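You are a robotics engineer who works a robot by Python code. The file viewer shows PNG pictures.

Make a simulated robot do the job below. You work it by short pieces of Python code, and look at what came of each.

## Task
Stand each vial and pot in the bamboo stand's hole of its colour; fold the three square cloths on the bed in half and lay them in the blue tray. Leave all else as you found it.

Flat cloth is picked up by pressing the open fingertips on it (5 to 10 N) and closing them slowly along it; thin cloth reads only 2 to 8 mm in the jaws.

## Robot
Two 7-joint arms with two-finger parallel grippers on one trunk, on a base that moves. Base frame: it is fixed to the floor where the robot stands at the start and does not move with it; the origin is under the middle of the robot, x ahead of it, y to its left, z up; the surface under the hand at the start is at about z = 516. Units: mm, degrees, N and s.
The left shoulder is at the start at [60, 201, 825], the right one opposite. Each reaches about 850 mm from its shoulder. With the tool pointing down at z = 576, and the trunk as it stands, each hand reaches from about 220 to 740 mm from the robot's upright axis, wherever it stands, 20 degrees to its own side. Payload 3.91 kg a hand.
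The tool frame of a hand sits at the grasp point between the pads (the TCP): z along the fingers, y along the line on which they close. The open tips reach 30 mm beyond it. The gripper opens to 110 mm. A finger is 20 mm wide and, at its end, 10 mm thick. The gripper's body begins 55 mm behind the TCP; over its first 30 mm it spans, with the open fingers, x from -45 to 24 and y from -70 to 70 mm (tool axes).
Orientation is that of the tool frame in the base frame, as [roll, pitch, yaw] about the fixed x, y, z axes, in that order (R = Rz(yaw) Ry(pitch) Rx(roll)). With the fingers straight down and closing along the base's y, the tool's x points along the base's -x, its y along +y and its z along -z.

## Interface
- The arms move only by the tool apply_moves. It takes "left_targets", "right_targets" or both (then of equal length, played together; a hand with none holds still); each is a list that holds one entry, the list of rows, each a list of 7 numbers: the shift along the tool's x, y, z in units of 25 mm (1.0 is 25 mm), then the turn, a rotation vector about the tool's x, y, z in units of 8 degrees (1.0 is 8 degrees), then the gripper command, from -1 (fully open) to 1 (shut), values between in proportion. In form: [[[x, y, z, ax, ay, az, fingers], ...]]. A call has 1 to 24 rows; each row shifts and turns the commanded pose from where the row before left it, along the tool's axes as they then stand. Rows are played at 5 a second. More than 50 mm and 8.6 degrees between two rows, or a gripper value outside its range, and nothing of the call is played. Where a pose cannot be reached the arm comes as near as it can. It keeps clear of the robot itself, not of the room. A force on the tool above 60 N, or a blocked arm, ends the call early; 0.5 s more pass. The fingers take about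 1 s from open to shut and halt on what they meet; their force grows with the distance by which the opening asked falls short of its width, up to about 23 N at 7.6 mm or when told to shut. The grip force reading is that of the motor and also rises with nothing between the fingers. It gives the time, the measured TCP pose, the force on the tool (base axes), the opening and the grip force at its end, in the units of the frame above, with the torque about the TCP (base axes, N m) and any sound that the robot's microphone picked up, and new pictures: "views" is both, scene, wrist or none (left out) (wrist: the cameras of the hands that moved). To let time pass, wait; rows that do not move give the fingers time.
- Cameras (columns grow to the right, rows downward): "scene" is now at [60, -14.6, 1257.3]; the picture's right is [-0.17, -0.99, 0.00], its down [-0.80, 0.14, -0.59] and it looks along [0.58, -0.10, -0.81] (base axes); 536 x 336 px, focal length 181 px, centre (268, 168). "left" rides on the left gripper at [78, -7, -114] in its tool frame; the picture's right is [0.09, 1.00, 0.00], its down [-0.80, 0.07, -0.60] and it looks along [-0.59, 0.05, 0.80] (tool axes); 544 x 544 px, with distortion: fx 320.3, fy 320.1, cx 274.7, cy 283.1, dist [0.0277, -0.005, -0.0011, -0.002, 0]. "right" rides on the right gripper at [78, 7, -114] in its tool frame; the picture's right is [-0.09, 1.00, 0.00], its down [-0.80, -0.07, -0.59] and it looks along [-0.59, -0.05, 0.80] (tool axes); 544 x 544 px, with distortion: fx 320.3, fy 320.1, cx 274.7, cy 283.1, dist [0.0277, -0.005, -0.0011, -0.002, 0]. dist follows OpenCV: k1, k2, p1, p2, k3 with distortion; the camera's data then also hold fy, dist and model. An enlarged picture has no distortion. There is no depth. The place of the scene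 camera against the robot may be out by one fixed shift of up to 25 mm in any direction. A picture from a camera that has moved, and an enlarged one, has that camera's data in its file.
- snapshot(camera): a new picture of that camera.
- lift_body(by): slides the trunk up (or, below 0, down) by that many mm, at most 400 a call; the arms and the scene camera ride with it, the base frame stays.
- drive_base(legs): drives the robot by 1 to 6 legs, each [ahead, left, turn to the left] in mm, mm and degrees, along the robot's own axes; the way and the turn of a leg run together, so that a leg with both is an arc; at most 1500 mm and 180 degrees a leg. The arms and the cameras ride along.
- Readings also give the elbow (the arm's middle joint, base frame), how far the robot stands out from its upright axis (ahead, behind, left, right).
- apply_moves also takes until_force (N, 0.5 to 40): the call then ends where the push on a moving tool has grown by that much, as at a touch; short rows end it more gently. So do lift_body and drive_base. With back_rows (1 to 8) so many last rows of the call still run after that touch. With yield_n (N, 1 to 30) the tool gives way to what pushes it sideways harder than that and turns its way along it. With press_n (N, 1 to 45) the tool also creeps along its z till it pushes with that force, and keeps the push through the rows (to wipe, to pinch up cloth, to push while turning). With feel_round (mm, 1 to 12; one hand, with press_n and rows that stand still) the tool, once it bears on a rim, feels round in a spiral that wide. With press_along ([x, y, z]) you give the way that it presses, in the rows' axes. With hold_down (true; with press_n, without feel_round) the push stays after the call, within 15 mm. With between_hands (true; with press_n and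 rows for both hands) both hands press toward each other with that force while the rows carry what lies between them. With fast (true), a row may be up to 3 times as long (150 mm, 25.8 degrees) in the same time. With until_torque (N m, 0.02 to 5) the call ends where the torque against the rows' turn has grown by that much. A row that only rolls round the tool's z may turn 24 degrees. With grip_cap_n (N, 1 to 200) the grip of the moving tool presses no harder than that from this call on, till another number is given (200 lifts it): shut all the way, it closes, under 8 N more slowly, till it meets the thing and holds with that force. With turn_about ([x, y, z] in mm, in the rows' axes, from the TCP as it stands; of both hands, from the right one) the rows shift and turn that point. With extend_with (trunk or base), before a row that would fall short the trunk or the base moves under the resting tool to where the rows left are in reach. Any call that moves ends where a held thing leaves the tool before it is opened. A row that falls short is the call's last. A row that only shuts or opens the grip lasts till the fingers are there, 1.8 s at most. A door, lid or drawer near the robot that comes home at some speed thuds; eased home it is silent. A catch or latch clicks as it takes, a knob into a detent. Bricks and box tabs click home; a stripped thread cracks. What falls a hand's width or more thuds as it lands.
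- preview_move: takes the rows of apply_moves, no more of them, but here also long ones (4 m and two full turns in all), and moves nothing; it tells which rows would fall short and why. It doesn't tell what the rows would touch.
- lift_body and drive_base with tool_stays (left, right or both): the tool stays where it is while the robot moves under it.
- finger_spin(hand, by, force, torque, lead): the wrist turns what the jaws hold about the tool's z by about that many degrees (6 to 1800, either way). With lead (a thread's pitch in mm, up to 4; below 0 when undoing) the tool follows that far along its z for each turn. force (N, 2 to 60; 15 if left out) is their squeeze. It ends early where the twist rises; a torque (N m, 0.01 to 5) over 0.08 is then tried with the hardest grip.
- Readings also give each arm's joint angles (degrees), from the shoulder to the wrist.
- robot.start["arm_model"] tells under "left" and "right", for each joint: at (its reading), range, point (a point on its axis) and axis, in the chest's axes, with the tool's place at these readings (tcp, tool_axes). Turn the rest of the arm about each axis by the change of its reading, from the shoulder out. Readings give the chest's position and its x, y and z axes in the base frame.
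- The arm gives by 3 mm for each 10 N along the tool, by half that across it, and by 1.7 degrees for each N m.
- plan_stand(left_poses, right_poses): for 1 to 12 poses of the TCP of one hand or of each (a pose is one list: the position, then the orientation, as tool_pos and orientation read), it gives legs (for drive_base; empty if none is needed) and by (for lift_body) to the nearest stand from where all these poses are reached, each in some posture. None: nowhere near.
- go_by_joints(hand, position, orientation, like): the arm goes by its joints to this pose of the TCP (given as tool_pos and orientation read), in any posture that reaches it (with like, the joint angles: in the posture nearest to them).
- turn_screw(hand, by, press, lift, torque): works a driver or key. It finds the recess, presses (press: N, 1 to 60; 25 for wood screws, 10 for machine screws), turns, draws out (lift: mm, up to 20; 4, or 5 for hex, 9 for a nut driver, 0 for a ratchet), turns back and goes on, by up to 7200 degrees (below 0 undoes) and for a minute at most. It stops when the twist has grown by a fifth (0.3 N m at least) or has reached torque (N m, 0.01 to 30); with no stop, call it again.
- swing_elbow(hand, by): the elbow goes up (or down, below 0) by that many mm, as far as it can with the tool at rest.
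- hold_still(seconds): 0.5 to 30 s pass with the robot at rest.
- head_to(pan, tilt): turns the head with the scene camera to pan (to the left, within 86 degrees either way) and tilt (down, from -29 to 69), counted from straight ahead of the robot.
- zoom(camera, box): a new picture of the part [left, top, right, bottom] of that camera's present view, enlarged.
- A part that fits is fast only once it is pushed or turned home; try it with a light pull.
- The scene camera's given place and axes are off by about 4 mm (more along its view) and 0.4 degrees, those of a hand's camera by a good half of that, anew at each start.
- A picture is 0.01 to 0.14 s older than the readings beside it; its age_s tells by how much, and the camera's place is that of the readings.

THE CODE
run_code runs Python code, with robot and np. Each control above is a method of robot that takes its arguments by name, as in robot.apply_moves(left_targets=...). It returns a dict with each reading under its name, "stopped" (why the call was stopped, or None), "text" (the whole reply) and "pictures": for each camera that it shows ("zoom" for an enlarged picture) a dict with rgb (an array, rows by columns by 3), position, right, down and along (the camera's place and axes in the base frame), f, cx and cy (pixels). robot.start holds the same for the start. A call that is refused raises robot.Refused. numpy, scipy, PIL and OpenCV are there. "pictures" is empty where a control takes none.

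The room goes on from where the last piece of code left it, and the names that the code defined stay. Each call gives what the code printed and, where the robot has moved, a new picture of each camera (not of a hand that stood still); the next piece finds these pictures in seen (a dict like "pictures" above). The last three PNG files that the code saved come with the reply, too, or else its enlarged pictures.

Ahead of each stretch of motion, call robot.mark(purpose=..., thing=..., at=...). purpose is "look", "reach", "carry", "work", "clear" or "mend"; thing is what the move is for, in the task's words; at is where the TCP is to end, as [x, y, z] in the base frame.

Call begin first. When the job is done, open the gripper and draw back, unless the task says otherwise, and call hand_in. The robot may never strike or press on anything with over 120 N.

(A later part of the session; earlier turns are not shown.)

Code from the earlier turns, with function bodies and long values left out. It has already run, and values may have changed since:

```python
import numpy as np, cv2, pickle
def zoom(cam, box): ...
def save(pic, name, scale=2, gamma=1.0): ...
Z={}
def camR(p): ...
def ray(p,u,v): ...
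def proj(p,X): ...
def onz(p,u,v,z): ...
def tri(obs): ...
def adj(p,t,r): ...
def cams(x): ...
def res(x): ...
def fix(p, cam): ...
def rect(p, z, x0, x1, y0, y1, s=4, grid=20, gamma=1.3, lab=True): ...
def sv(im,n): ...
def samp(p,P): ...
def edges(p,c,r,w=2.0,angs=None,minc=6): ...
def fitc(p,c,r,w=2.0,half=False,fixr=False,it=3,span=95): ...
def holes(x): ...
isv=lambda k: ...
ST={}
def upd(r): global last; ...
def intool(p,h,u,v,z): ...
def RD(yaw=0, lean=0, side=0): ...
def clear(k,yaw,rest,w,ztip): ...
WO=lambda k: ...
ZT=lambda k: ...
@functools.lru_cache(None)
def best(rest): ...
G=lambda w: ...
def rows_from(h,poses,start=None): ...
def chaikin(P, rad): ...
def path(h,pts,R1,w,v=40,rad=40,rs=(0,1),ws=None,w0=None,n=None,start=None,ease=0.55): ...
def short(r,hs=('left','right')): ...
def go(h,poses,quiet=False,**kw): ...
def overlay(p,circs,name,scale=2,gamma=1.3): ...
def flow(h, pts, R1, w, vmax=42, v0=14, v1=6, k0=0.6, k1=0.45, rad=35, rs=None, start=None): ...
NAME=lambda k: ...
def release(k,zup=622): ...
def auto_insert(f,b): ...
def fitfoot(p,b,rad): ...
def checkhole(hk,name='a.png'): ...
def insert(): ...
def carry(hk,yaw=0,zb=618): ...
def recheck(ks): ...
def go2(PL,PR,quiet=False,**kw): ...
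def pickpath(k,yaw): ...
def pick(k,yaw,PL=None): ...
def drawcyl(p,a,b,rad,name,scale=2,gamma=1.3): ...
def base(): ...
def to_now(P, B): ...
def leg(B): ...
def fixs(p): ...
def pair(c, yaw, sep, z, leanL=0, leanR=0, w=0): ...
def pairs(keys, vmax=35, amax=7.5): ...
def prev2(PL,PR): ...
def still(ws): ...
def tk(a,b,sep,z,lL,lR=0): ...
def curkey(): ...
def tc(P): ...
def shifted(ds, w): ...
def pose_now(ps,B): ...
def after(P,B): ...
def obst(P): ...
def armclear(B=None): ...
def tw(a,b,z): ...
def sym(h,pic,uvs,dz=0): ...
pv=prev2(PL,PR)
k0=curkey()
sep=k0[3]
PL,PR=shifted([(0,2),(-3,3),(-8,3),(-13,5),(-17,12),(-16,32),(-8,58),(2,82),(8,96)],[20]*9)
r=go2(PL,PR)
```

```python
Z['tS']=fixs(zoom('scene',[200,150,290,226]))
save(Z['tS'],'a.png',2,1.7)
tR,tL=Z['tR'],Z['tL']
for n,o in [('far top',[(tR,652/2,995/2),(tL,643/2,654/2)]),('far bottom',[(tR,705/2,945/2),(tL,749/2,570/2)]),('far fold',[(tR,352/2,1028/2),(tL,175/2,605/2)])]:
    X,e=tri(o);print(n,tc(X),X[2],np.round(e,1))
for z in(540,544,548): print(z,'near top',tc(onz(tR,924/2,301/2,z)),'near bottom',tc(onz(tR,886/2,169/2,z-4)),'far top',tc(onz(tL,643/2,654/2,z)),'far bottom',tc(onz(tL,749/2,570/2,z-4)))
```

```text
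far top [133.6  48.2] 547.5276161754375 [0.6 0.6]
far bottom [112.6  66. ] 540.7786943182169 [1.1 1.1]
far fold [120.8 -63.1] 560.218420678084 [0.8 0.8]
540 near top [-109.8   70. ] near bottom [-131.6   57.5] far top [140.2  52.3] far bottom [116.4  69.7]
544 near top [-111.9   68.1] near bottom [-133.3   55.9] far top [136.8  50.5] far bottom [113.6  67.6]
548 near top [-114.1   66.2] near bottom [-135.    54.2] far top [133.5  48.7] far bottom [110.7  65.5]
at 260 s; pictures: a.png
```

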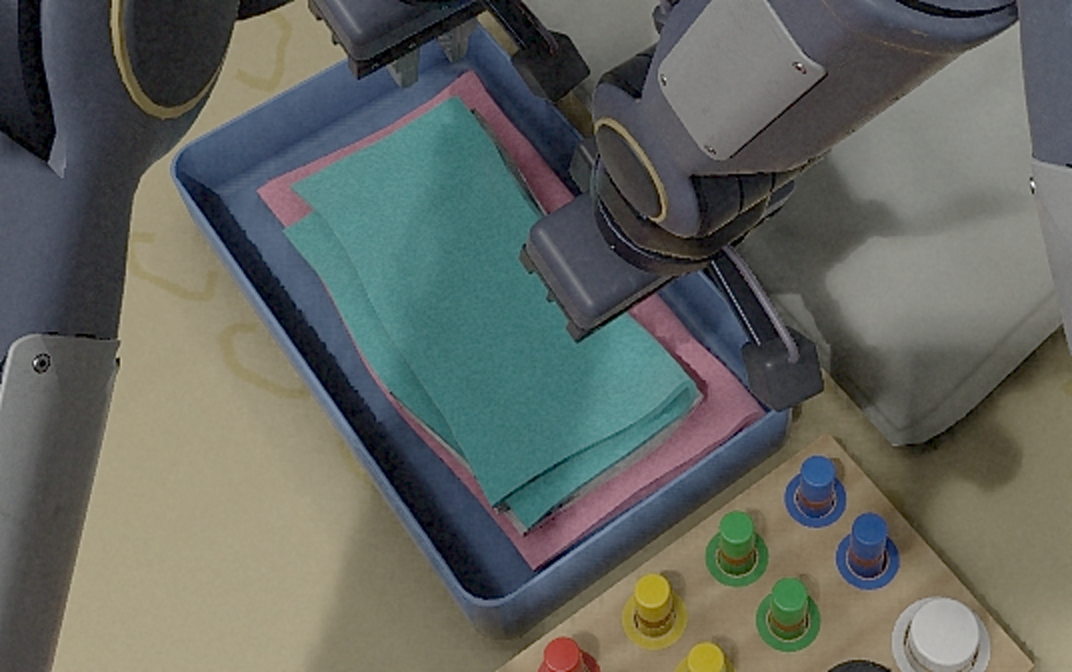

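```python
sh=np.array([-70,55,105])
PL=flow('left',[ST['left']['p']+sh],ST['left']['R'],110,v0=16,v1=10);PR=flow('right',[ST['right']['p']+sh],ST['right']['R'],110,v0=16,v1=10)
pv=prev2(PL,PR);print(pv);assert pv.startswith('every')
robot.mark(purpose='clear',thing='teal cloth',at=list(map(float,PR[-1][0])))
r=go2(PL,PR);print(r['left_elbow'],r['right_elbow'])
Z['f1']=fixs(zoom('scene',[190,145,320,265]));save(Z['f1'],'a.png',2,1.5)
Z['f2']=zoom('scene',[340,150,536,320]);save(Z['f2'],'b.png',2,1.4)
```

```text
every row is in reach
left [898.6, -208.8, 780.7] [180.0, 20.0, 178.3] F [0.3, 0.4, 0.1] w 109.6 g 0.1
right [712.9, -203.2, 780.5] [180.0, 20.0, 177.8] F [-0.8, -0.3, -0.7] w 110.0 g 0.0
 t 262.0 stopped None ["left joints allow a turn about the tool's z of: [260.0, -140.0]", "right joints allow a turn about the tool's z of: [240.0, -230.0]"]
[680.0, -2.0, 1160.0] [448.0, -208.0, 1219.0]
at 262 s; pictures: scene, right, left, a.png, b.png
```

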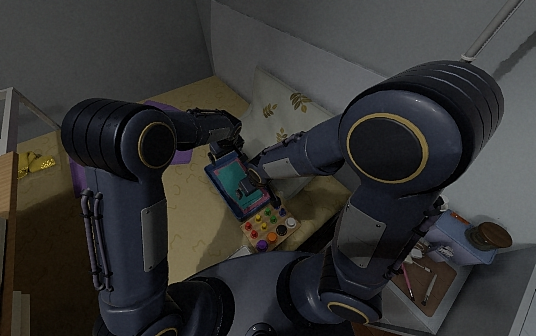

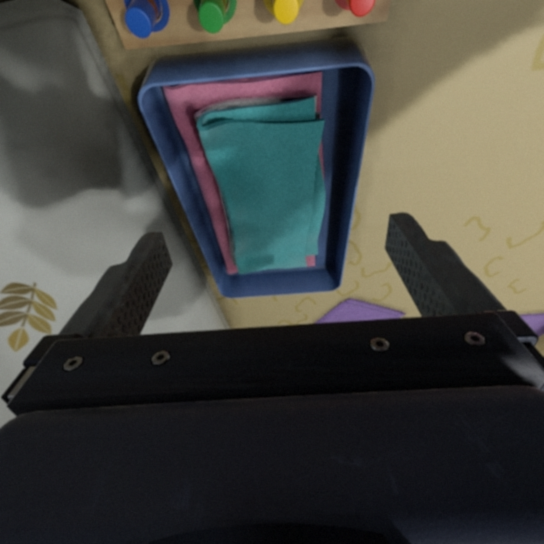

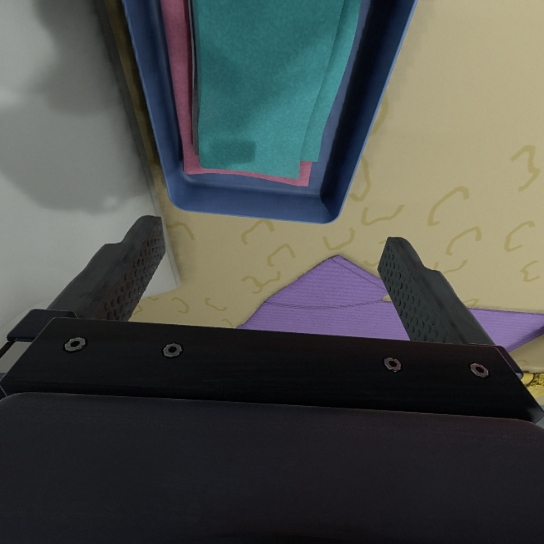

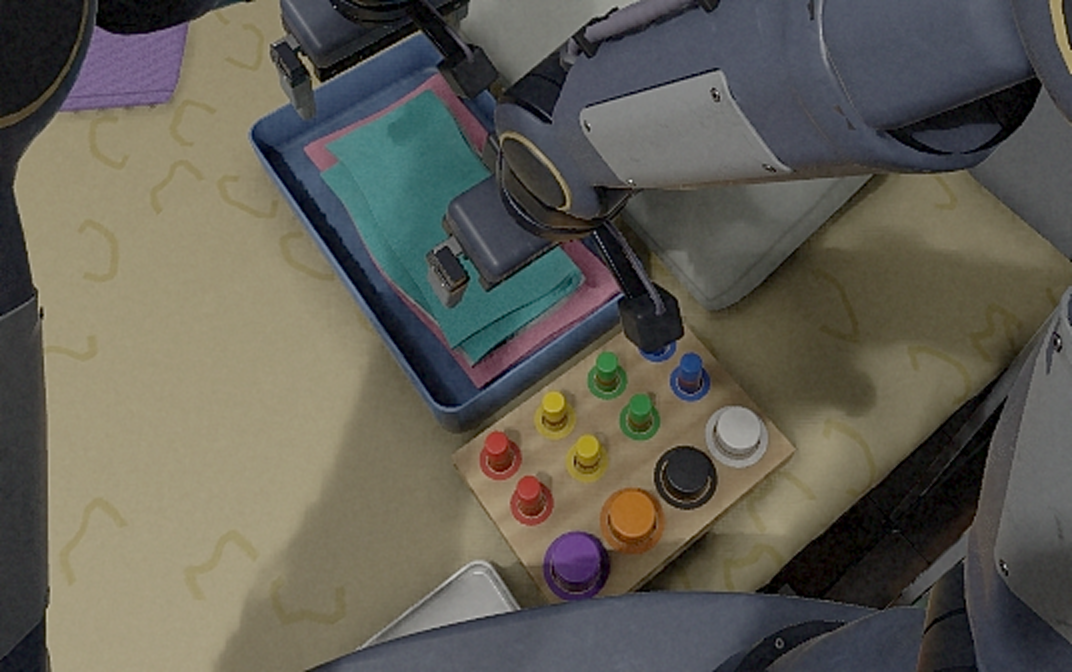

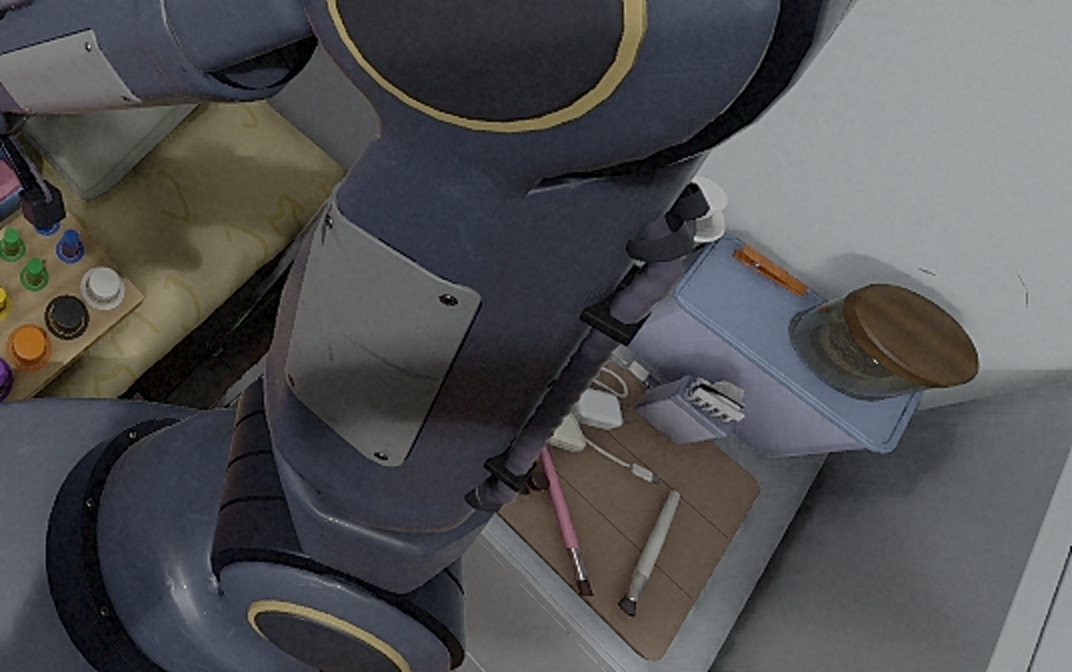

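Request:
hand_in()

```text
Handed in.
```

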